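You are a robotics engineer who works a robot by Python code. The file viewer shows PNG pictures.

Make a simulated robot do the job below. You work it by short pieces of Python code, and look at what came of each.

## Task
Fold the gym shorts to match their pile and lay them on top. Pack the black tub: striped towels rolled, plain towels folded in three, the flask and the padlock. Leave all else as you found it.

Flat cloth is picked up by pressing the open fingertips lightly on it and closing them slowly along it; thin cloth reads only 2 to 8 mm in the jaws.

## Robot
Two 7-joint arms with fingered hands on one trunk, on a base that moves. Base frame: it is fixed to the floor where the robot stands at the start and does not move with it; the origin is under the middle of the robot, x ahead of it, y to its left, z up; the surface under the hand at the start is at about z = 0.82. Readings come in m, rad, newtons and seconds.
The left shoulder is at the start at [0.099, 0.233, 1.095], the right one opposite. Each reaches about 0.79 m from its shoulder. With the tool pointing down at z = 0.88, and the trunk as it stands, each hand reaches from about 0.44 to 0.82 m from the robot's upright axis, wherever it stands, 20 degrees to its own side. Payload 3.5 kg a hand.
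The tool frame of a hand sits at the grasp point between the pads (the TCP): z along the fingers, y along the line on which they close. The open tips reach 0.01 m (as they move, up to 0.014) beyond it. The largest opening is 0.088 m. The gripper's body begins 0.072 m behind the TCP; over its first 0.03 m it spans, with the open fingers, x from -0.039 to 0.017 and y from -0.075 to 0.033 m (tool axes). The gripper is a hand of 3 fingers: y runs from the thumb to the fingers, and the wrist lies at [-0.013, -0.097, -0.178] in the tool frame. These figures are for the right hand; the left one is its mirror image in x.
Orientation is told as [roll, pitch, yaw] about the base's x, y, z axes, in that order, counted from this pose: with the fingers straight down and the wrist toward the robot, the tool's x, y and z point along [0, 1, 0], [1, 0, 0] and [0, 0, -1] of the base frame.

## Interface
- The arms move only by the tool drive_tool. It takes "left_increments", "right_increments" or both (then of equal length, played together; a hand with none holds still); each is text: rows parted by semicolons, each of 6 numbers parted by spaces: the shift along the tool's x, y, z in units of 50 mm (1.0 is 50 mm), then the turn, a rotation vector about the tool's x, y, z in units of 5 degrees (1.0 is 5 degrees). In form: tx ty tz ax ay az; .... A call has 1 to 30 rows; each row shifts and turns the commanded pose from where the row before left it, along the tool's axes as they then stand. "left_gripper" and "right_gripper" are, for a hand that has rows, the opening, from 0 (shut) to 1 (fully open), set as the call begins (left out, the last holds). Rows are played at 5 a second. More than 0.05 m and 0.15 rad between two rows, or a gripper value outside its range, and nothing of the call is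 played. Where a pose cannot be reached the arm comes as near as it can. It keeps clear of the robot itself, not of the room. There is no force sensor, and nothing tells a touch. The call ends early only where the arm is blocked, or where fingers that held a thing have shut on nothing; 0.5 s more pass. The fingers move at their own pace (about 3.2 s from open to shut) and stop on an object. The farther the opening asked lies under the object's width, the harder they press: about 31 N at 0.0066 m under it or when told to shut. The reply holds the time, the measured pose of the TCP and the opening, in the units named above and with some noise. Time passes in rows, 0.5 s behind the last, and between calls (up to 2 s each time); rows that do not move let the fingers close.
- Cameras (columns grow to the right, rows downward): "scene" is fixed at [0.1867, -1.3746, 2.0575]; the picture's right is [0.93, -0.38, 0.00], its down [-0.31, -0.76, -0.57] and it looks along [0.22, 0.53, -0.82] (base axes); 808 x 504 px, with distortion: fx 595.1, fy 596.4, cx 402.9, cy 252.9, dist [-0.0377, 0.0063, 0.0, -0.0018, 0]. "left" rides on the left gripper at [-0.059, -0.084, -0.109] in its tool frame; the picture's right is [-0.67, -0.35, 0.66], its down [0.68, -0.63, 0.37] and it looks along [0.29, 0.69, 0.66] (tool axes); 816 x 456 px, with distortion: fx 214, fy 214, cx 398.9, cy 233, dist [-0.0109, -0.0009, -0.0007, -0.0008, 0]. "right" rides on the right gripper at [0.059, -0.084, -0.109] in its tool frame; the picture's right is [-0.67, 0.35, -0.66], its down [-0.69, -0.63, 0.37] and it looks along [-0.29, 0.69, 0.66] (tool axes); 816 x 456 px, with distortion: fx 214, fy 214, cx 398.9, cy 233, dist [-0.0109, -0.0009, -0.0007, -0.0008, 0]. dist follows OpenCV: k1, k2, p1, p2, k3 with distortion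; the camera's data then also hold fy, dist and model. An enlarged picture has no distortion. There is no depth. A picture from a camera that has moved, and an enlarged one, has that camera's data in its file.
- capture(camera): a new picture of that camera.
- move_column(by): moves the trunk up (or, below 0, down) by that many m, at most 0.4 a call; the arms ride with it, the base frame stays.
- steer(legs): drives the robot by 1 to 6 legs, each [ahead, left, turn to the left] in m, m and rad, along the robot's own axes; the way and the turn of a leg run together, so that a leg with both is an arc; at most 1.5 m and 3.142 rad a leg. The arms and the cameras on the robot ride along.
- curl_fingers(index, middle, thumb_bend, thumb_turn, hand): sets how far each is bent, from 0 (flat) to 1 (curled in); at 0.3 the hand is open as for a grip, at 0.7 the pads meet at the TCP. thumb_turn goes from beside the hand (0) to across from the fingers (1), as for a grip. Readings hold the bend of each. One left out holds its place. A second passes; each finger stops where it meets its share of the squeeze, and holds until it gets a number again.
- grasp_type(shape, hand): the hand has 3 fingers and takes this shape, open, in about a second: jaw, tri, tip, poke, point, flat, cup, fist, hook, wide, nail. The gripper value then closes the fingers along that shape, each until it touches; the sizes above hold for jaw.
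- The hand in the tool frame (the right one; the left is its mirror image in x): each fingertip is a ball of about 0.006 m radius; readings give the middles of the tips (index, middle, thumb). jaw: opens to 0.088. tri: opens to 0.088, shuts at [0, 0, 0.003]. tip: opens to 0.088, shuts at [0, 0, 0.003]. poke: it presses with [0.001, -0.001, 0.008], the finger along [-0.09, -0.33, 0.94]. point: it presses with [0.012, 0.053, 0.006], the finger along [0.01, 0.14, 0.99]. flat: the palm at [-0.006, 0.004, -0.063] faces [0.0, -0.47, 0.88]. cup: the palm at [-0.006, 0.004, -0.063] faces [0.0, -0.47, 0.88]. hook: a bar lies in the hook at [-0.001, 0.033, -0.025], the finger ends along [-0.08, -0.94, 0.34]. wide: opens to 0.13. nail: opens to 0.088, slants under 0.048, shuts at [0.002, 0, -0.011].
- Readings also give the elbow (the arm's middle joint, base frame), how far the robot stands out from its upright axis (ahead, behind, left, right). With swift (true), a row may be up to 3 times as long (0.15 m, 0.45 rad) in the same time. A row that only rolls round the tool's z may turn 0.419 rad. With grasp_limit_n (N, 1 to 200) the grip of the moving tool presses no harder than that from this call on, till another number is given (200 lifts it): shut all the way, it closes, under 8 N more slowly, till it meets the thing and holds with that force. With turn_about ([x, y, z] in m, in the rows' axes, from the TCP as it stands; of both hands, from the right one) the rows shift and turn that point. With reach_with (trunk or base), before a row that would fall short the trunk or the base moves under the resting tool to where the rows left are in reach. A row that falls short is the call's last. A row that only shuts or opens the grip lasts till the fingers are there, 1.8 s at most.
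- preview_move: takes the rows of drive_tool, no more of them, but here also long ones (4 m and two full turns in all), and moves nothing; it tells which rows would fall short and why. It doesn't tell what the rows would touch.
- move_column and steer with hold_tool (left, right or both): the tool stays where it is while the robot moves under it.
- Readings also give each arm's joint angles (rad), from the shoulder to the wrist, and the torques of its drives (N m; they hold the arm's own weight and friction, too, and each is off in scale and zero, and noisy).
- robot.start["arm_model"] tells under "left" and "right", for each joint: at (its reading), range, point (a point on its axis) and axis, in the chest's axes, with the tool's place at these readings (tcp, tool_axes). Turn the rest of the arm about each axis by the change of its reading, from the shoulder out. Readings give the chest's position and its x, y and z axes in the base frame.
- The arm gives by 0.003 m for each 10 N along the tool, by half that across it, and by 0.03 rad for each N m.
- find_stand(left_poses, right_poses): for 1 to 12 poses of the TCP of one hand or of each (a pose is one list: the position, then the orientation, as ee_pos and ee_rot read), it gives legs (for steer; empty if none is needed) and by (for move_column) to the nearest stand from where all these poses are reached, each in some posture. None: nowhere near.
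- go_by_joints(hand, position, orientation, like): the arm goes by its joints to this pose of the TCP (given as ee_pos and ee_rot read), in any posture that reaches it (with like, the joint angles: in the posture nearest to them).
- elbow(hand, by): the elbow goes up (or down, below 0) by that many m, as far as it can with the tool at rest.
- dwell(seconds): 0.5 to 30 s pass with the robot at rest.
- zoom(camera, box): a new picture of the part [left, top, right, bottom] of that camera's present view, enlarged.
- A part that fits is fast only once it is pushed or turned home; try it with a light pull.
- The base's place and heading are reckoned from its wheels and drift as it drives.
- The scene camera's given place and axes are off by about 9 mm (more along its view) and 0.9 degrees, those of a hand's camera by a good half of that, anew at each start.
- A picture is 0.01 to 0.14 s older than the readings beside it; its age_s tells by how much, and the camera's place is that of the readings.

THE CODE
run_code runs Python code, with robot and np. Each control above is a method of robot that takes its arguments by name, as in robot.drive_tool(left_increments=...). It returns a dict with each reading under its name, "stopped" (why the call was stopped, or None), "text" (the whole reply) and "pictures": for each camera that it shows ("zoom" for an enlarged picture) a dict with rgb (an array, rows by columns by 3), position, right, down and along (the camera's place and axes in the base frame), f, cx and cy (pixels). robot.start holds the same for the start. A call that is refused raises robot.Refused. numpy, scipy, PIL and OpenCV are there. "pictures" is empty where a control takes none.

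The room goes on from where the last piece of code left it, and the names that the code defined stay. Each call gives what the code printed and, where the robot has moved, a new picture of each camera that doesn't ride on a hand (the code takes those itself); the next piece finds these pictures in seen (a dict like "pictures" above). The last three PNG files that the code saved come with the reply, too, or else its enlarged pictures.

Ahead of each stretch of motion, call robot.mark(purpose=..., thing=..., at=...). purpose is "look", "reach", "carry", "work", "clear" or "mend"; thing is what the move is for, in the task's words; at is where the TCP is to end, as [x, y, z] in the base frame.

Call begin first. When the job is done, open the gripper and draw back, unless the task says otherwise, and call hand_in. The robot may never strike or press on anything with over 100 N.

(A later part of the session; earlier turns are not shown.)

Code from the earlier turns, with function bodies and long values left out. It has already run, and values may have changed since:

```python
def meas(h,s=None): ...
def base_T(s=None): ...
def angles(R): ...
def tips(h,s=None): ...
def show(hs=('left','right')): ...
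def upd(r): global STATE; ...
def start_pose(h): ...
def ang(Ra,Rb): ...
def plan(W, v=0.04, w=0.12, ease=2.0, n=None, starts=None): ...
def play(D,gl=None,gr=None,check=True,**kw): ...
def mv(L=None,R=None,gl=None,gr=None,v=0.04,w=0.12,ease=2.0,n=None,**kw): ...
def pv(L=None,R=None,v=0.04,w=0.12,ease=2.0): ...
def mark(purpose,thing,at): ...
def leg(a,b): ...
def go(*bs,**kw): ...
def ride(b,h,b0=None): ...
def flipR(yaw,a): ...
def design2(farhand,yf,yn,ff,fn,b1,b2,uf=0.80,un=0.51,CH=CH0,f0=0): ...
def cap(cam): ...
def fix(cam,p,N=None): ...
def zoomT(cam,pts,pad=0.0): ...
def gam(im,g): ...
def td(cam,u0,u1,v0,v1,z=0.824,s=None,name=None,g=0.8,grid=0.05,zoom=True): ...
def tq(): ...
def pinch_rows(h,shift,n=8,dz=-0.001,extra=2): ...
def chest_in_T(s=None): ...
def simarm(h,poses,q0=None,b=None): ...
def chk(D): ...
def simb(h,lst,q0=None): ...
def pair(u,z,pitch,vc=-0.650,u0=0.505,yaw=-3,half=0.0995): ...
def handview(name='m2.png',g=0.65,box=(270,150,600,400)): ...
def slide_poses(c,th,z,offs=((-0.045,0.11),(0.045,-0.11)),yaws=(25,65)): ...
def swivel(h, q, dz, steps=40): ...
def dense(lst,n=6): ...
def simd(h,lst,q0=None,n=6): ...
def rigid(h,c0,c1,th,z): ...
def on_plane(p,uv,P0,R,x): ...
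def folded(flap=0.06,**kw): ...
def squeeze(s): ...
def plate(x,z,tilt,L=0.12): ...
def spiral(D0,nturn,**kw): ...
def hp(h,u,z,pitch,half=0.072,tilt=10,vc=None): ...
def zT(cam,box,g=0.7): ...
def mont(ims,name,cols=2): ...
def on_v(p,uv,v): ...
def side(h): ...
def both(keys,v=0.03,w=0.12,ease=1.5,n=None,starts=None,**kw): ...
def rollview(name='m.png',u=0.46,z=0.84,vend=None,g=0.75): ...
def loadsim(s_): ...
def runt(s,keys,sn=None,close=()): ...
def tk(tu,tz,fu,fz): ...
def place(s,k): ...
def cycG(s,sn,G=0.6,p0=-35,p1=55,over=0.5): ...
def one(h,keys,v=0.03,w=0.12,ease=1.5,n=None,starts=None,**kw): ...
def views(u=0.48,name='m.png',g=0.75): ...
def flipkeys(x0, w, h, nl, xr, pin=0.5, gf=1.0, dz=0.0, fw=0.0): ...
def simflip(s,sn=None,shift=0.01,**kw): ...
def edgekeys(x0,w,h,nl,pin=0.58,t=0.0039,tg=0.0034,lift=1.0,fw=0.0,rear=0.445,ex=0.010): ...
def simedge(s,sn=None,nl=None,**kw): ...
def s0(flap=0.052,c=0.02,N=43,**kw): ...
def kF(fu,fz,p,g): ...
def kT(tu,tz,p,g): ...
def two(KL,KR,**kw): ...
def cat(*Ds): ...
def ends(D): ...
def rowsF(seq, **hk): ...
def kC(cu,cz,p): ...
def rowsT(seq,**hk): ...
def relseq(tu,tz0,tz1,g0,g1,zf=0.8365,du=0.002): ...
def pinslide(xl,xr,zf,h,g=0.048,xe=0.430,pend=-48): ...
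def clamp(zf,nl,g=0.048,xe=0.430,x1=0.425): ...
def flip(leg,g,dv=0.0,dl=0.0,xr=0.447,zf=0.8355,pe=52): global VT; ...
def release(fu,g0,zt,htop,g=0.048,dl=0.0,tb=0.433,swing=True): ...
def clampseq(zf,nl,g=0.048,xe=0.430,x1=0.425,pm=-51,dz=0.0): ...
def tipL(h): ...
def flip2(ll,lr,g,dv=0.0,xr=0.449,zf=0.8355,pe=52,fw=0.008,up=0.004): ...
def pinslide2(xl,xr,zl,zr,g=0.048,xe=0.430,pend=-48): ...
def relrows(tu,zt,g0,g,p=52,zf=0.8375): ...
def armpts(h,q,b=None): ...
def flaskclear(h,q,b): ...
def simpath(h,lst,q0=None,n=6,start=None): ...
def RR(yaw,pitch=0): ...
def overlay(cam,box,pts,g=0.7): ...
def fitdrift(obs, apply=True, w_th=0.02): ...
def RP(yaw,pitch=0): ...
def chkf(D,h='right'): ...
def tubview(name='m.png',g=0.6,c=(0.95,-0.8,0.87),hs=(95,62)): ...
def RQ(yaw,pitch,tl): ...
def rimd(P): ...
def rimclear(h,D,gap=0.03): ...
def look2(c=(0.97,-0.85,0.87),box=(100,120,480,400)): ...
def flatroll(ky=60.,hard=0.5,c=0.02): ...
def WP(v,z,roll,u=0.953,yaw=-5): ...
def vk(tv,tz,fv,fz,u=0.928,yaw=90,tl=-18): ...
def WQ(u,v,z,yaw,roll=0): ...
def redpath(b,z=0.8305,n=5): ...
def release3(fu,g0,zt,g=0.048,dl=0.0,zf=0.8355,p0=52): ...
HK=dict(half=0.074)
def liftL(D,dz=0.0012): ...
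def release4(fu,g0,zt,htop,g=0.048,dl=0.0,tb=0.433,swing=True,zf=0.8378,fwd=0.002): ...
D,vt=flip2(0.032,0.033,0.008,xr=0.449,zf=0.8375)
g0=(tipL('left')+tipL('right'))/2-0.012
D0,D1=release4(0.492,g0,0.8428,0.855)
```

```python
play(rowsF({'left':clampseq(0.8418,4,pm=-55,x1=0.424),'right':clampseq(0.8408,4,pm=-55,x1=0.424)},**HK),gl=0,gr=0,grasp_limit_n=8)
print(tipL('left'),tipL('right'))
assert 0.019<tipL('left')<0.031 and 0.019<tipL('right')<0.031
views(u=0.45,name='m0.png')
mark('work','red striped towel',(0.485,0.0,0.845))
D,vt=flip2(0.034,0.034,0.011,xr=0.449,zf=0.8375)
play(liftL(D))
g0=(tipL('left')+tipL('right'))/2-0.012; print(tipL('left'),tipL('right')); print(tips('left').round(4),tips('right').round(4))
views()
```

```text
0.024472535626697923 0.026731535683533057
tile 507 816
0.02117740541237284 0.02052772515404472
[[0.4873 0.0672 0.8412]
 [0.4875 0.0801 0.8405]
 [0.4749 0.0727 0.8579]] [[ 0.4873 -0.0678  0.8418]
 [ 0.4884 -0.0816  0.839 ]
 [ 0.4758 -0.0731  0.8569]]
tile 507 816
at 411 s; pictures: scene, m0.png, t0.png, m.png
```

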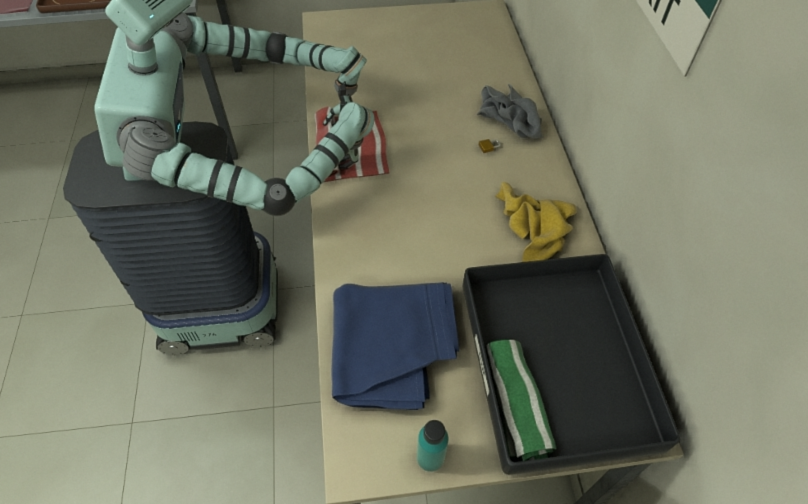

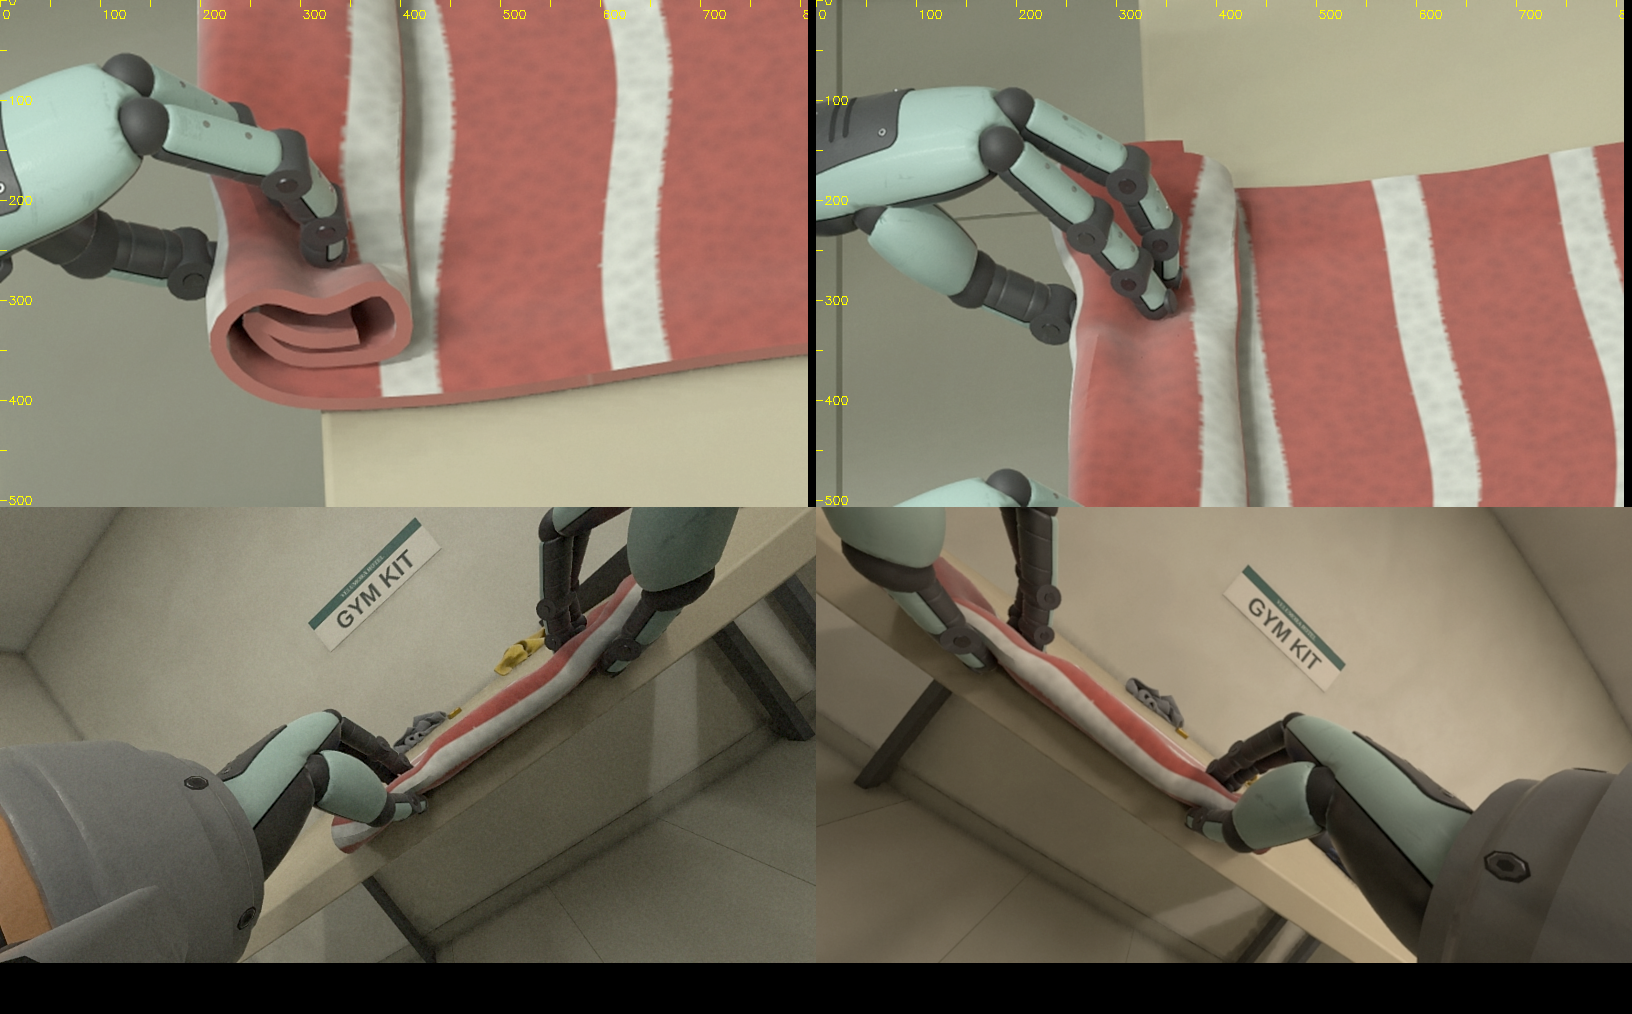

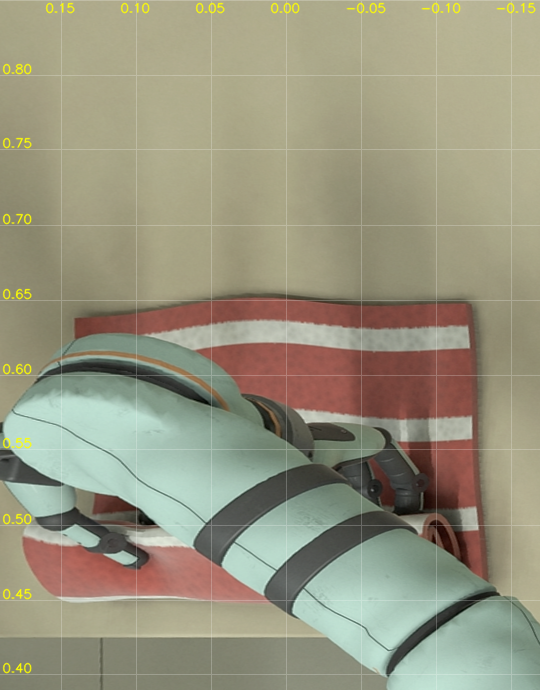

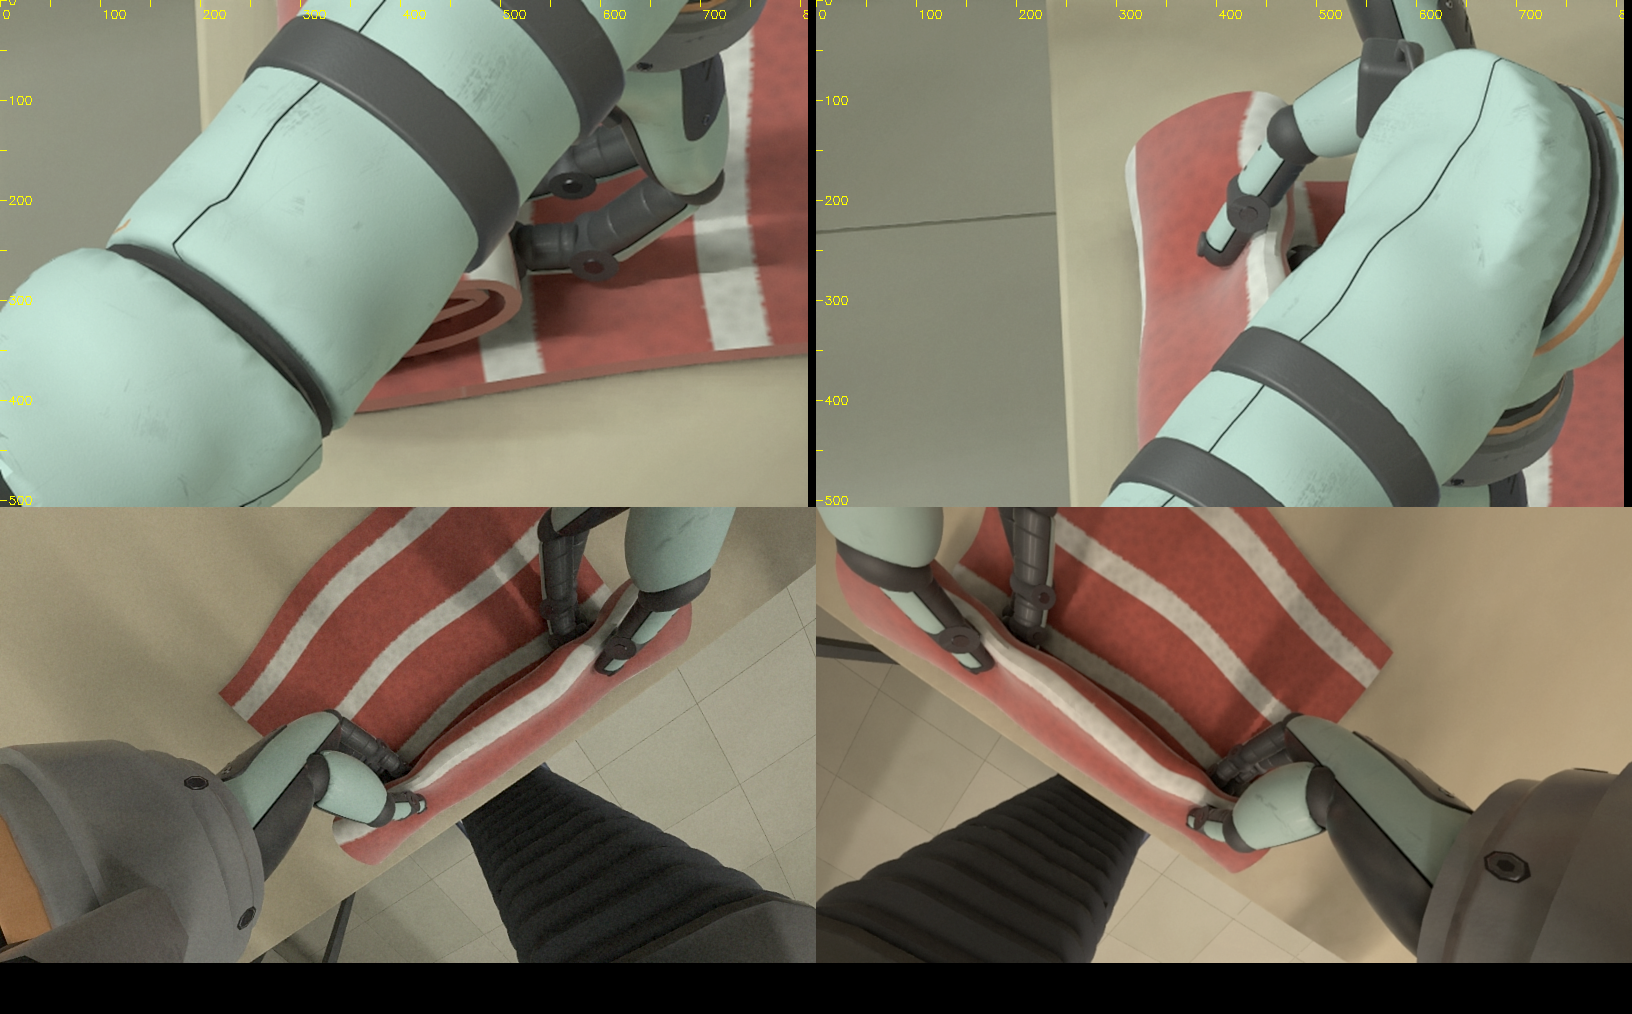

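```python
D0,D1=release4(0.494,g0,0.8455,0.86)
play(D0); play(D1,gl=0.048/0.088,gr=0.048/0.088)
print(tips('left').round(4),tips('right').round(4)); views()
```

```text
[[0.4919 0.0683 0.8737]
 [0.4918 0.0828 0.8696]
 [0.4326 0.0733 0.8549]] [[ 0.4909 -0.0673  0.8734]
 [ 0.4914 -0.0819  0.8709]
 [ 0.4331 -0.0734  0.8549]]
tile 507 816
at 415 s; pictures: scene, t0.png, m.png
```

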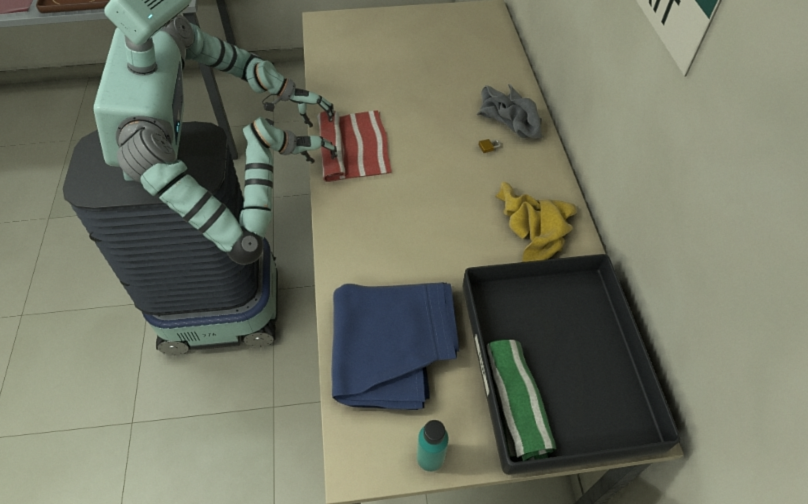

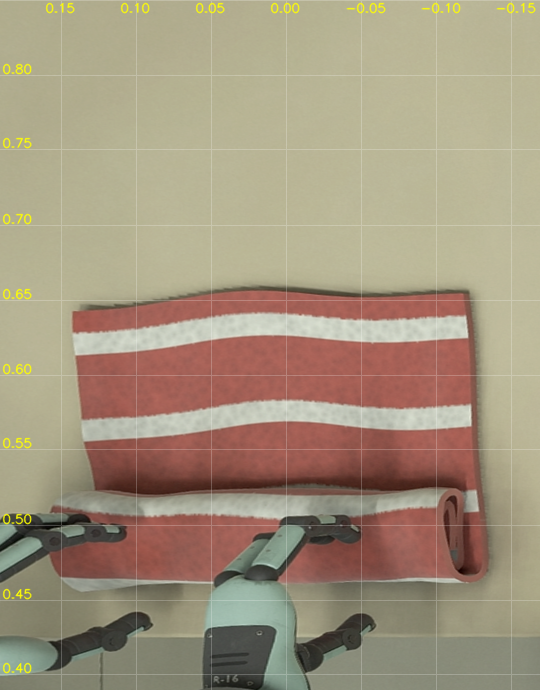

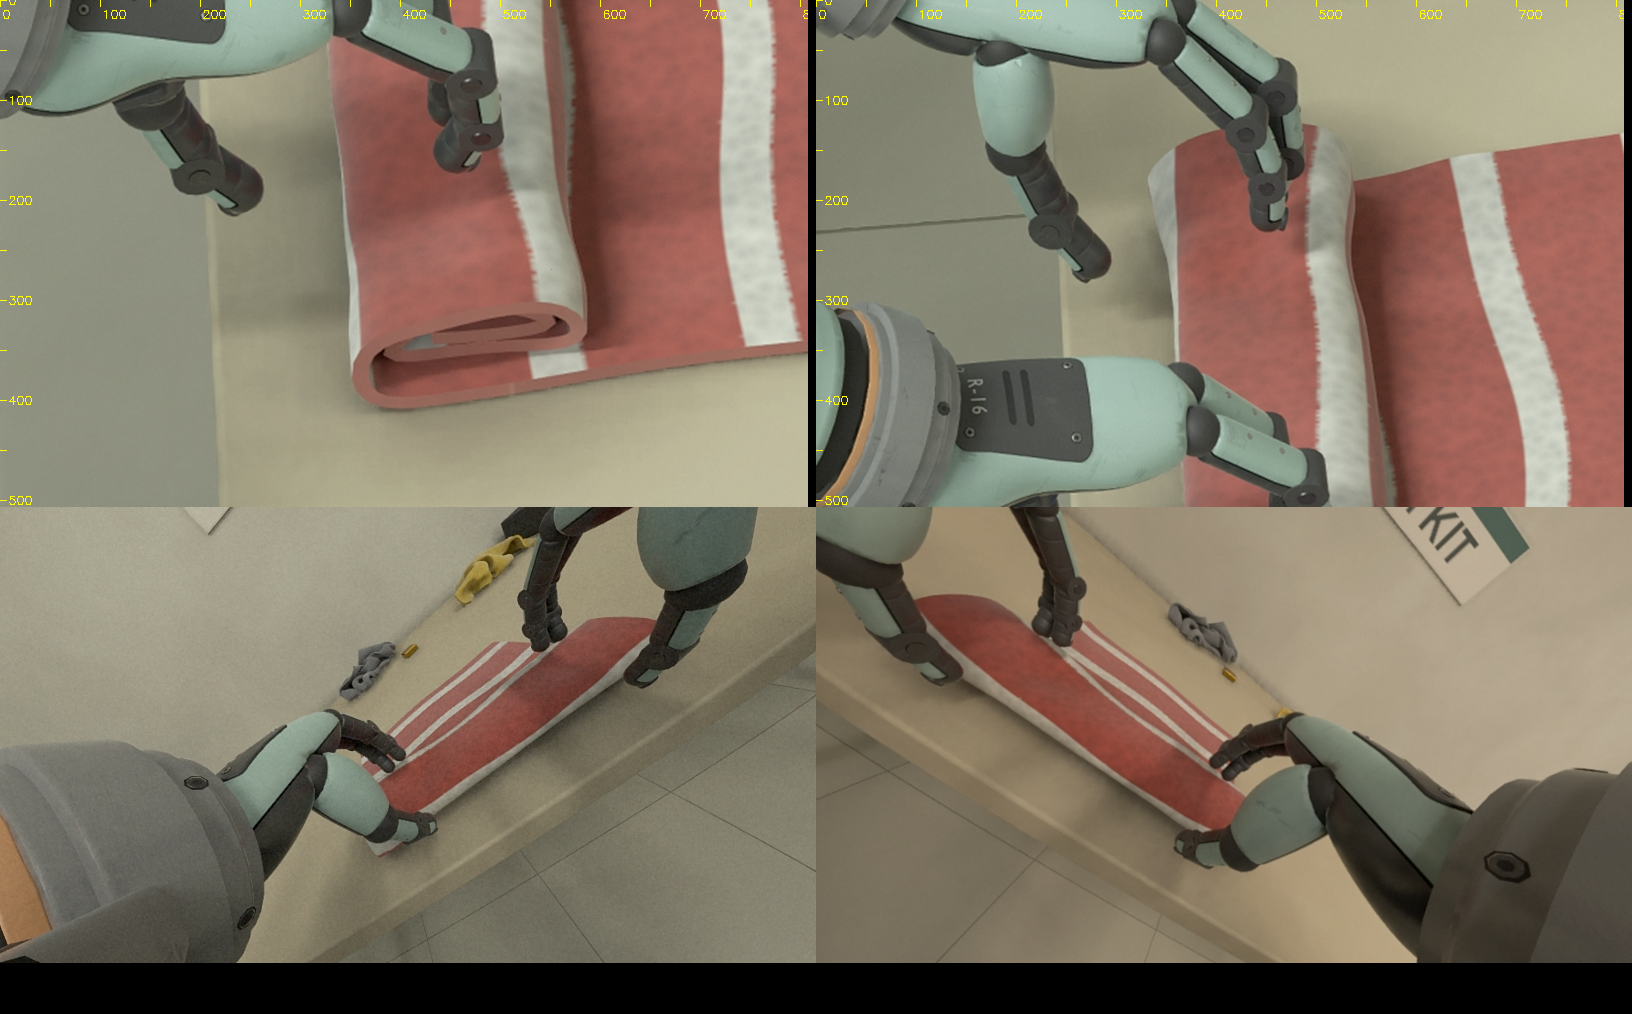

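```python
mark('work','red striped towel',(0.42,0.0,0.83))
play(pinslide2(0.497,0.497,0.8442,0.8432))
print(tips('left').round(4),tips('right').round(4)); views(u=0.45)
```

```text
[[0.4298 0.0681 0.8443]
 [0.4318 0.0826 0.8406]
 [0.3893 0.072  0.7987]] [[ 0.43   -0.0674  0.8438]
 [ 0.4318 -0.082   0.8419]
 [ 0.39   -0.0737  0.7982]]
tile 507 816
at 418 s; pictures: scene, t0.png, m.png
```

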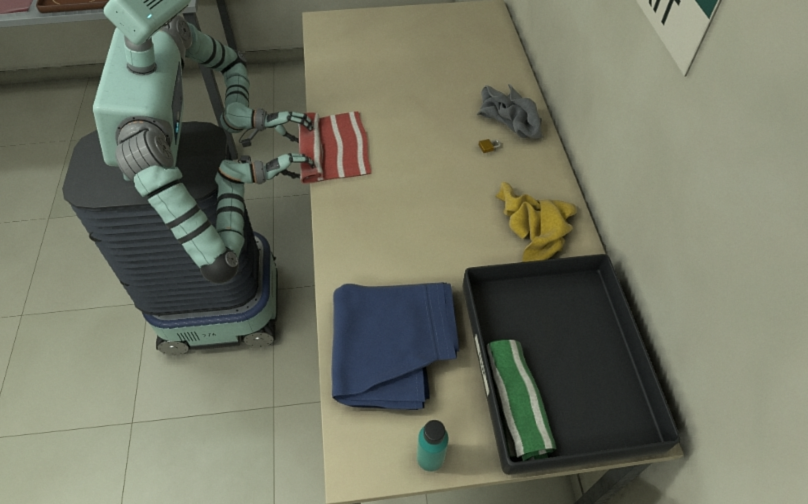

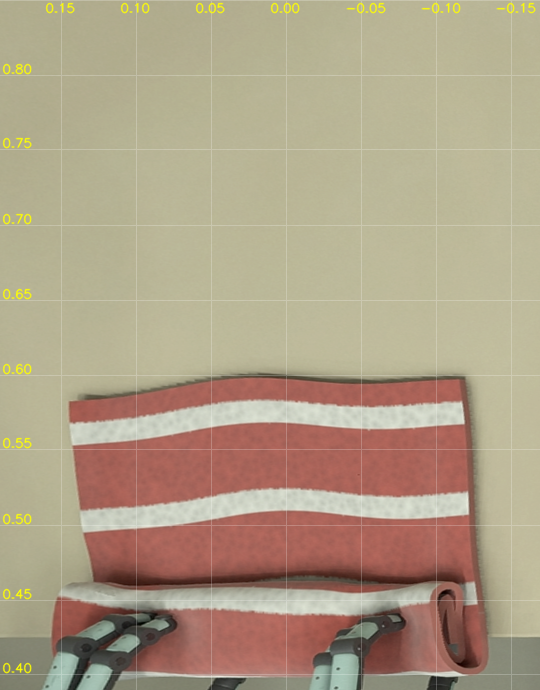

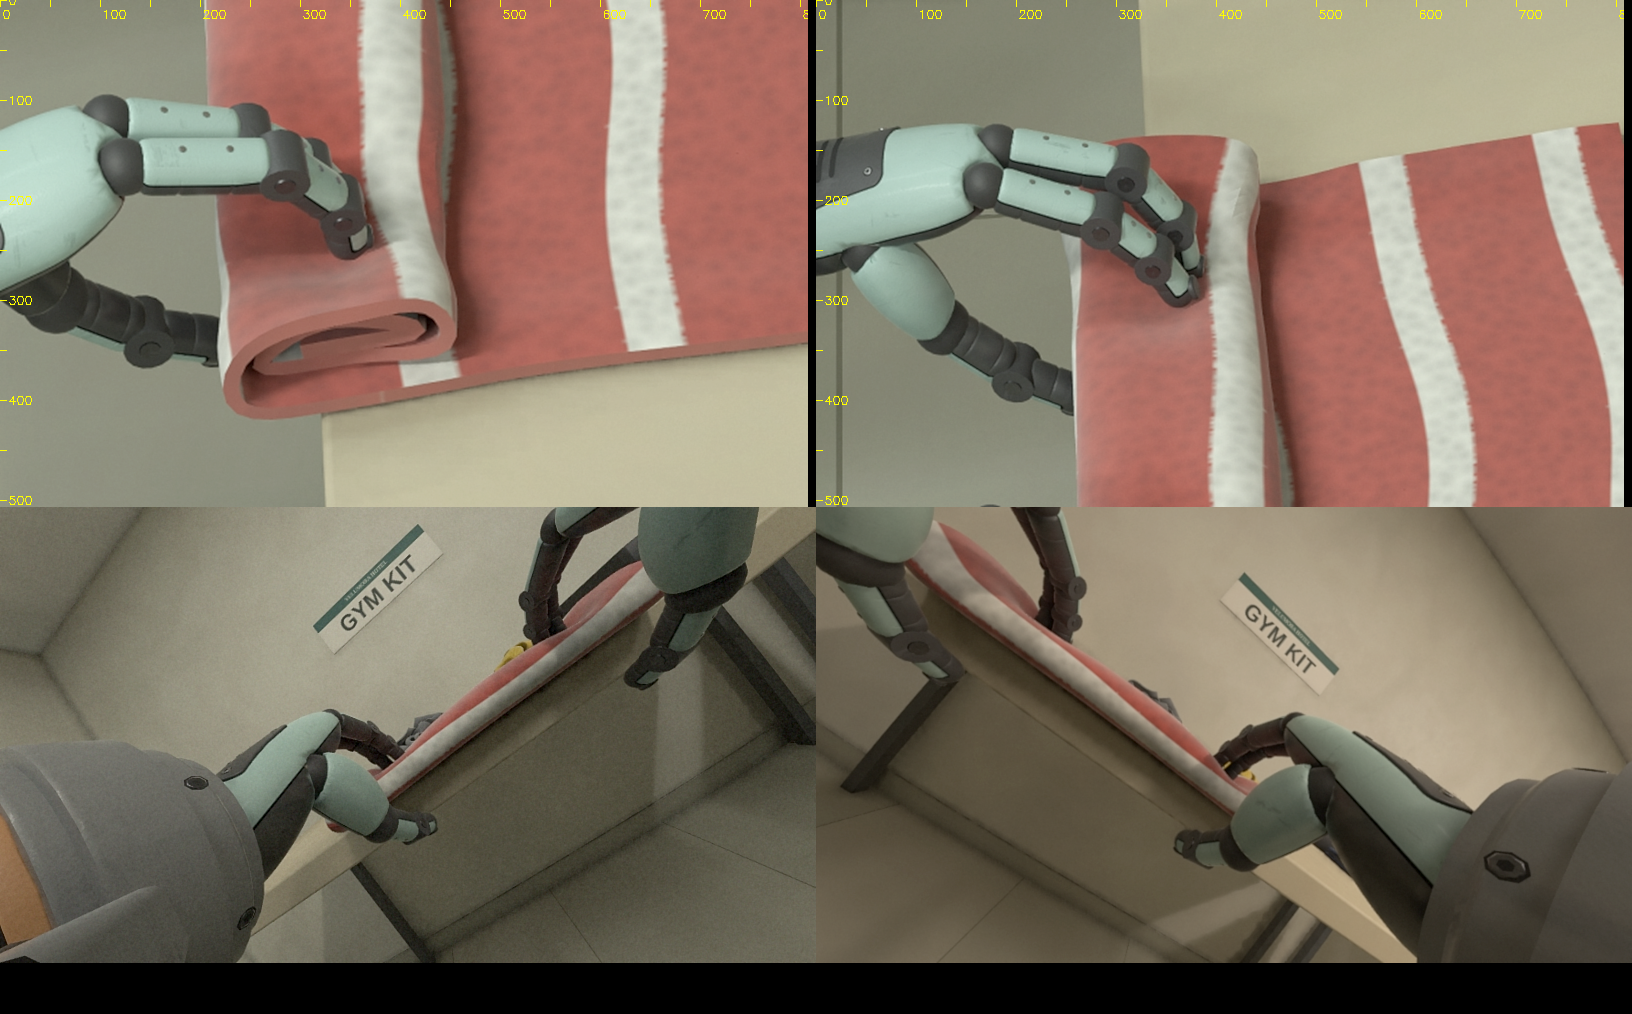

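```python
play(rowsF({'left':clampseq(0.8442,5,pm=-55,x1=0.424),'right':clampseq(0.8432,5,pm=-55,x1=0.424)},**HK),gl=0,gr=0,grasp_limit_n=8)
print(tipL('left'),tipL('right'))
assert 0.021<tipL('left')<0.035 and 0.021<tipL('right')<0.035
views(u=0.45,name='m0.png')
mark('work','red striped towel',(0.485,0.0,0.845))
D,vt=flip2(0.035,0.036,0.013,xr=0.449,zf=0.8375,dv=0.004)
play(liftL(D)); VT=vt
g0=(tipL('left')+tipL('right'))/2-0.012; print(tipL('left'),tipL('right')); print(tips('left').round(4),tips('right').round(4))
views()
```

```text
0.028018654500171884 0.029167190471486918
tile 507 816
0.022026972102402034 0.02185143015914526
[[0.4888 0.0711 0.8414]
 [0.4899 0.0855 0.839 ]
 [0.4767 0.0757 0.858 ]] [[ 0.49   -0.0634  0.8396]
 [ 0.4906 -0.0774  0.8379]
 [ 0.4776 -0.0694  0.8565]]
tile 507 816
at 424 s; pictures: scene, m0.png, t0.png, m.png
```

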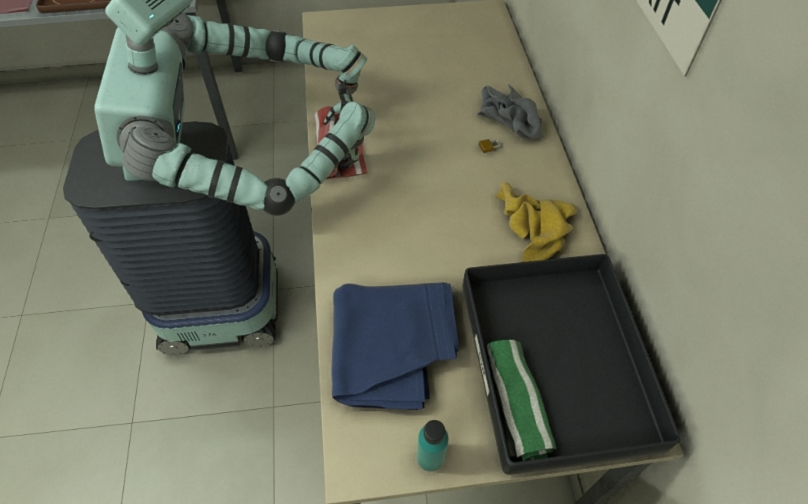

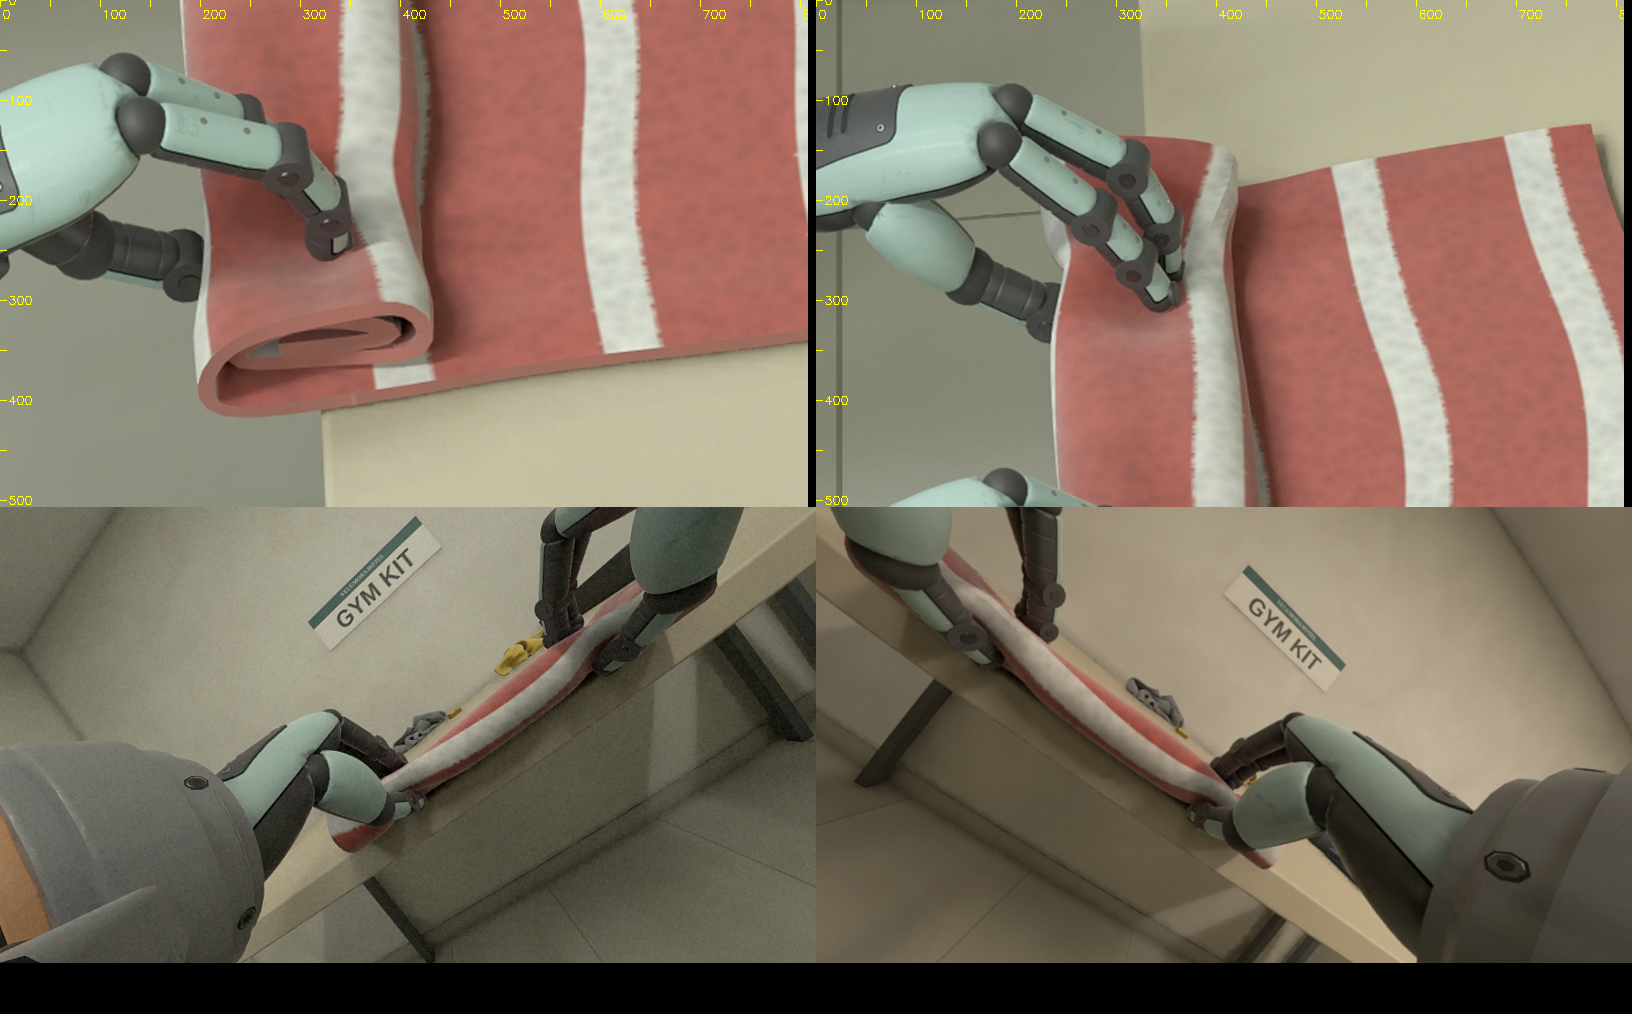

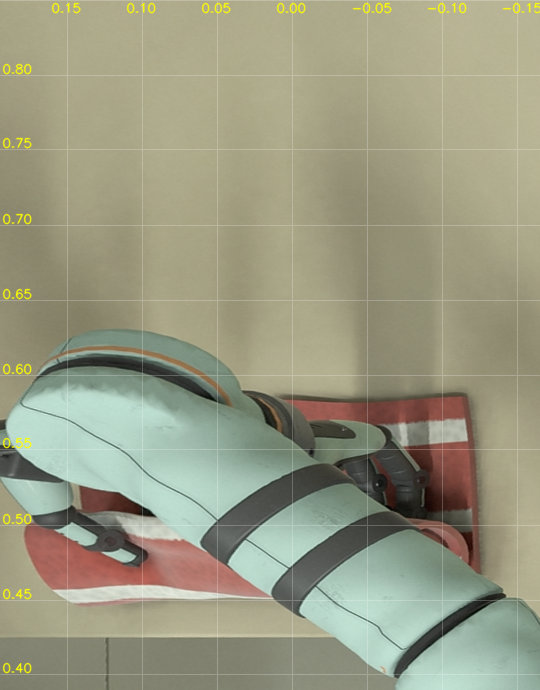

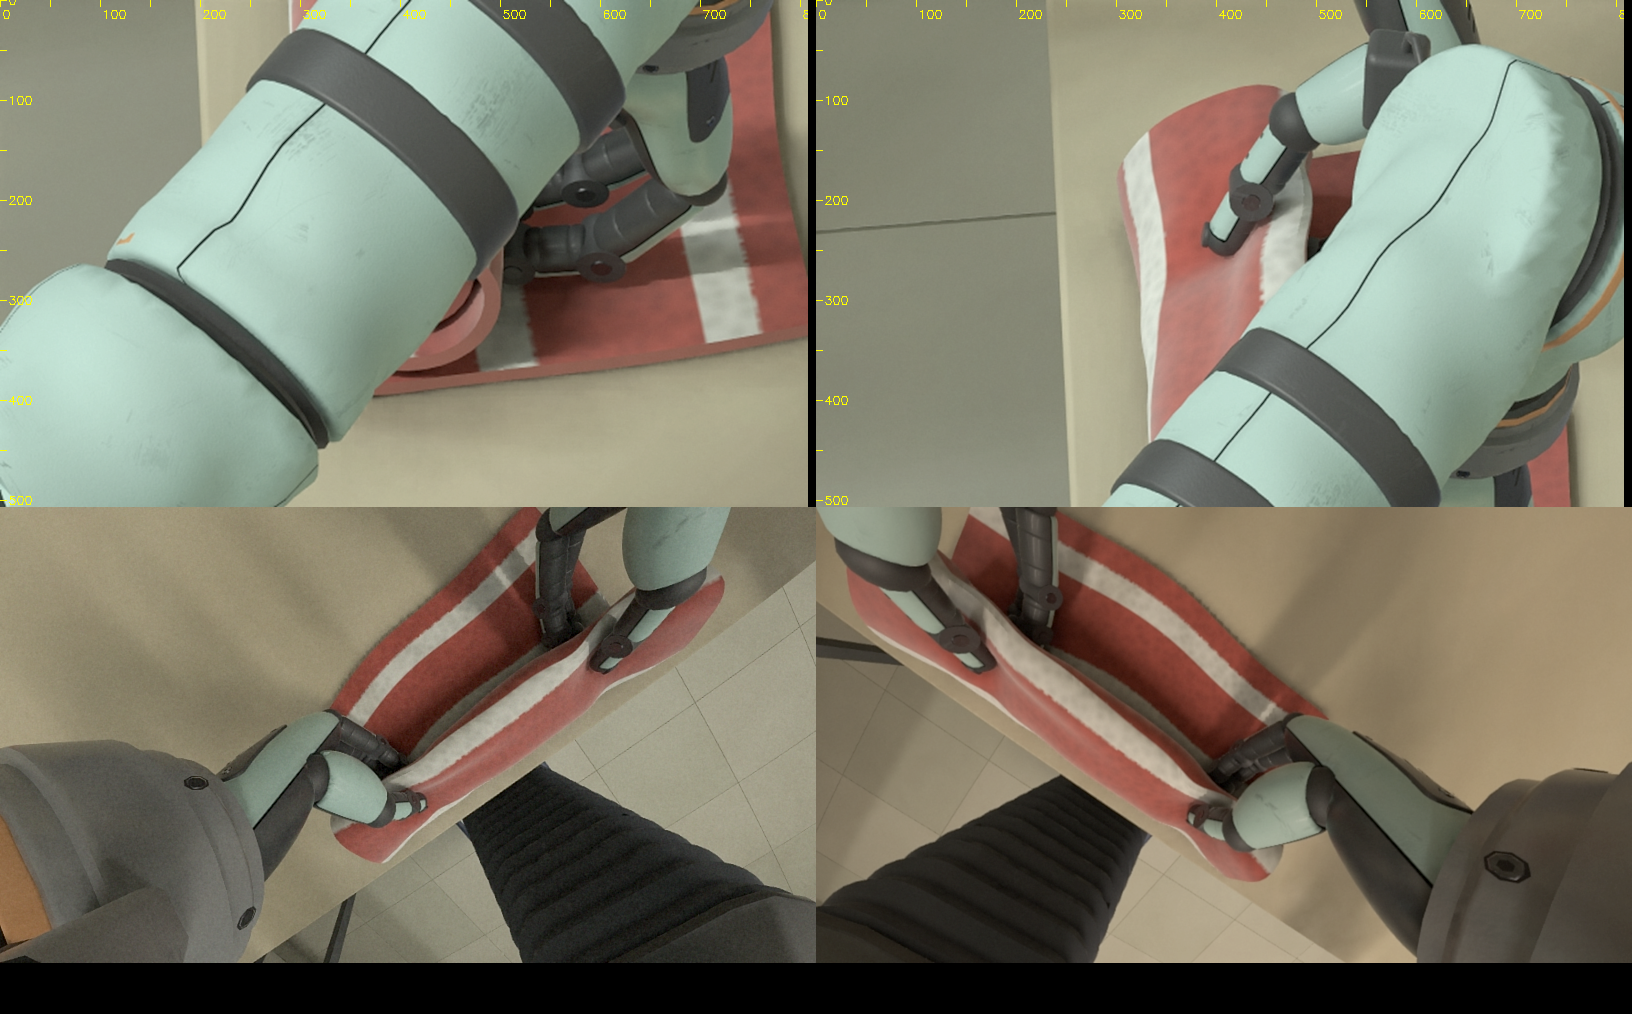

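```python
D0,D1=release4(0.497,g0,0.848,0.865)
play(D0); play(D1,gl=0.048/0.088,gr=0.048/0.088)
print(tips('left').round(4),tips('right').round(4)); views()
```

```text
[[0.491  0.0716 0.8774]
 [0.4919 0.0852 0.8759]
 [0.4332 0.0777 0.8601]] [[ 0.491  -0.0643  0.8783]
 [ 0.4913 -0.079   0.8761]
 [ 0.4346 -0.0694  0.8606]]
tile 507 816
at 428 s; pictures: scene, t0.png, m.png
```

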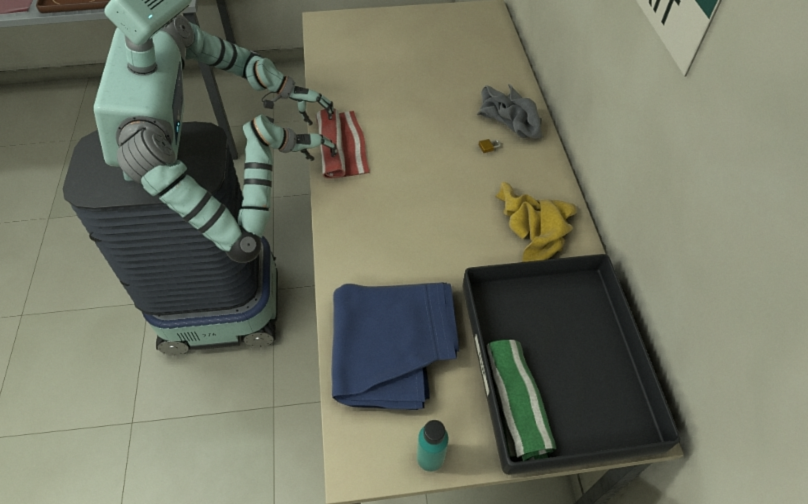

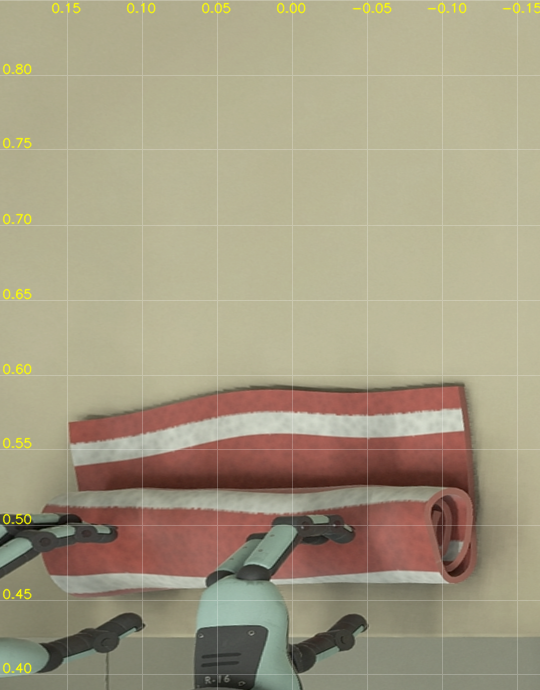

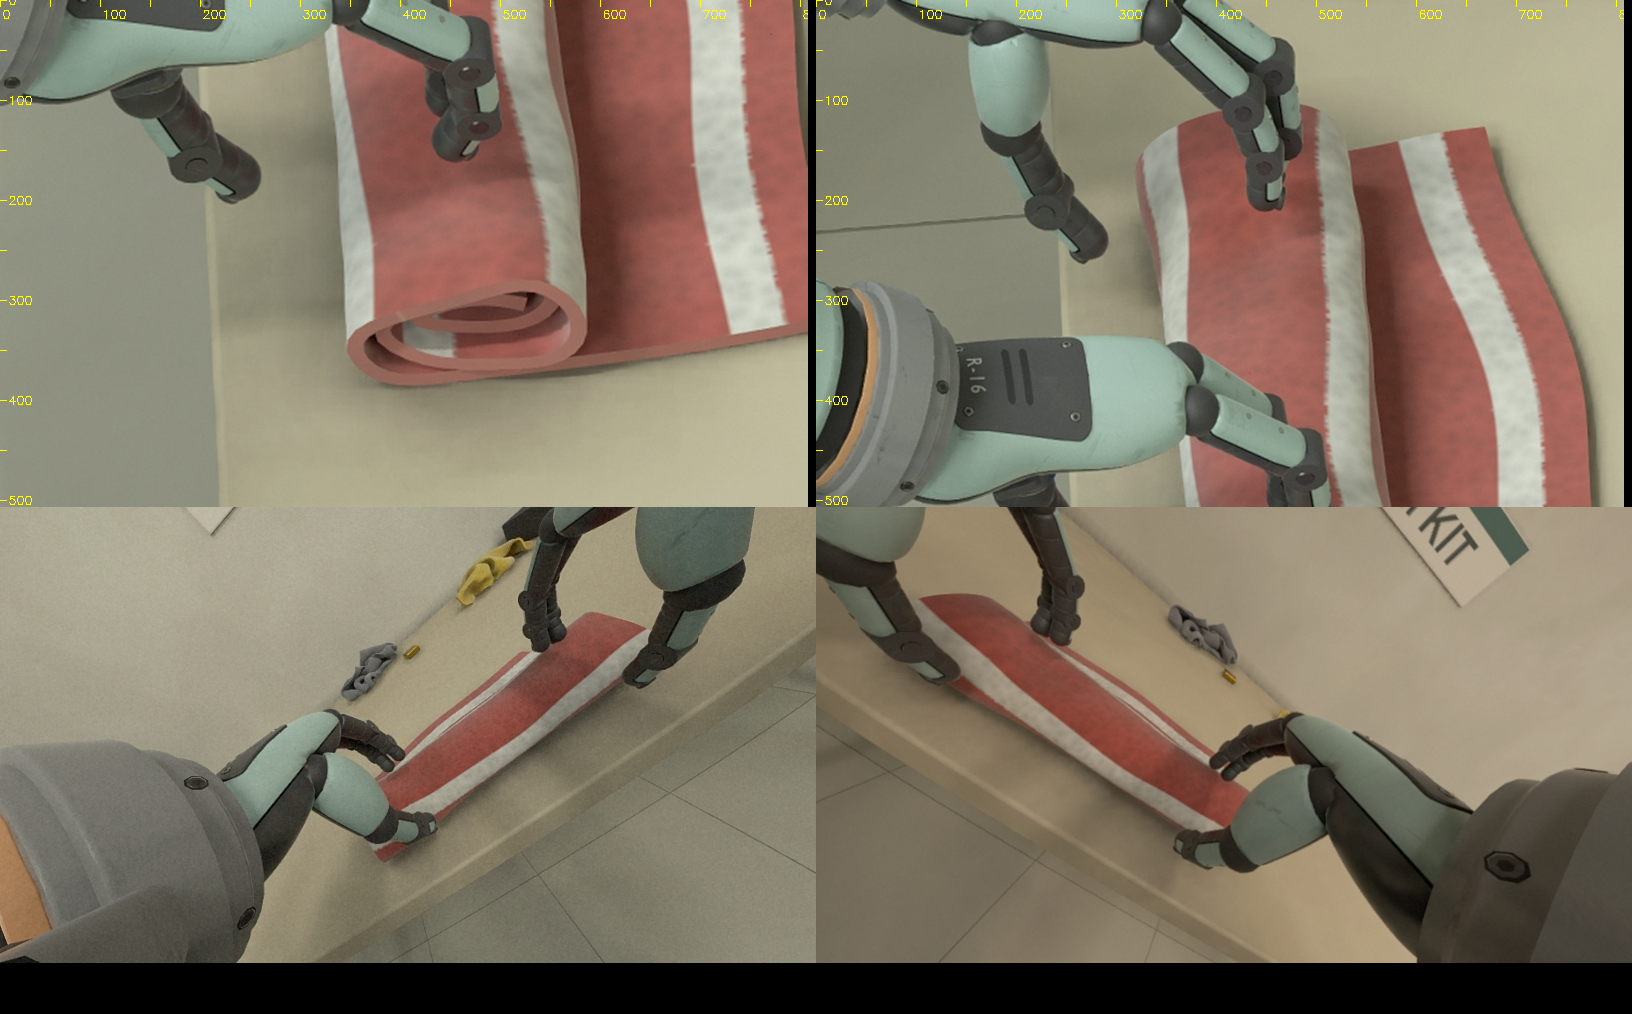

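```python
mark('work','red striped towel',(0.42,0.005,0.83))
play(pinslide2(0.495,0.497,0.8468,0.8458))
print(tips('left').round(4),tips('right').round(4)); views(u=0.45)
```

```text
[[0.4295 0.0716 0.8464]
 [0.4318 0.0858 0.8439]
 [0.3899 0.0782 0.8005]] [[ 0.4299 -0.0642  0.8472]
 [ 0.4313 -0.0788  0.8455]
 [ 0.3901 -0.0696  0.8013]]
tile 507 816
at 431 s; pictures: scene, t0.png, m.png
```

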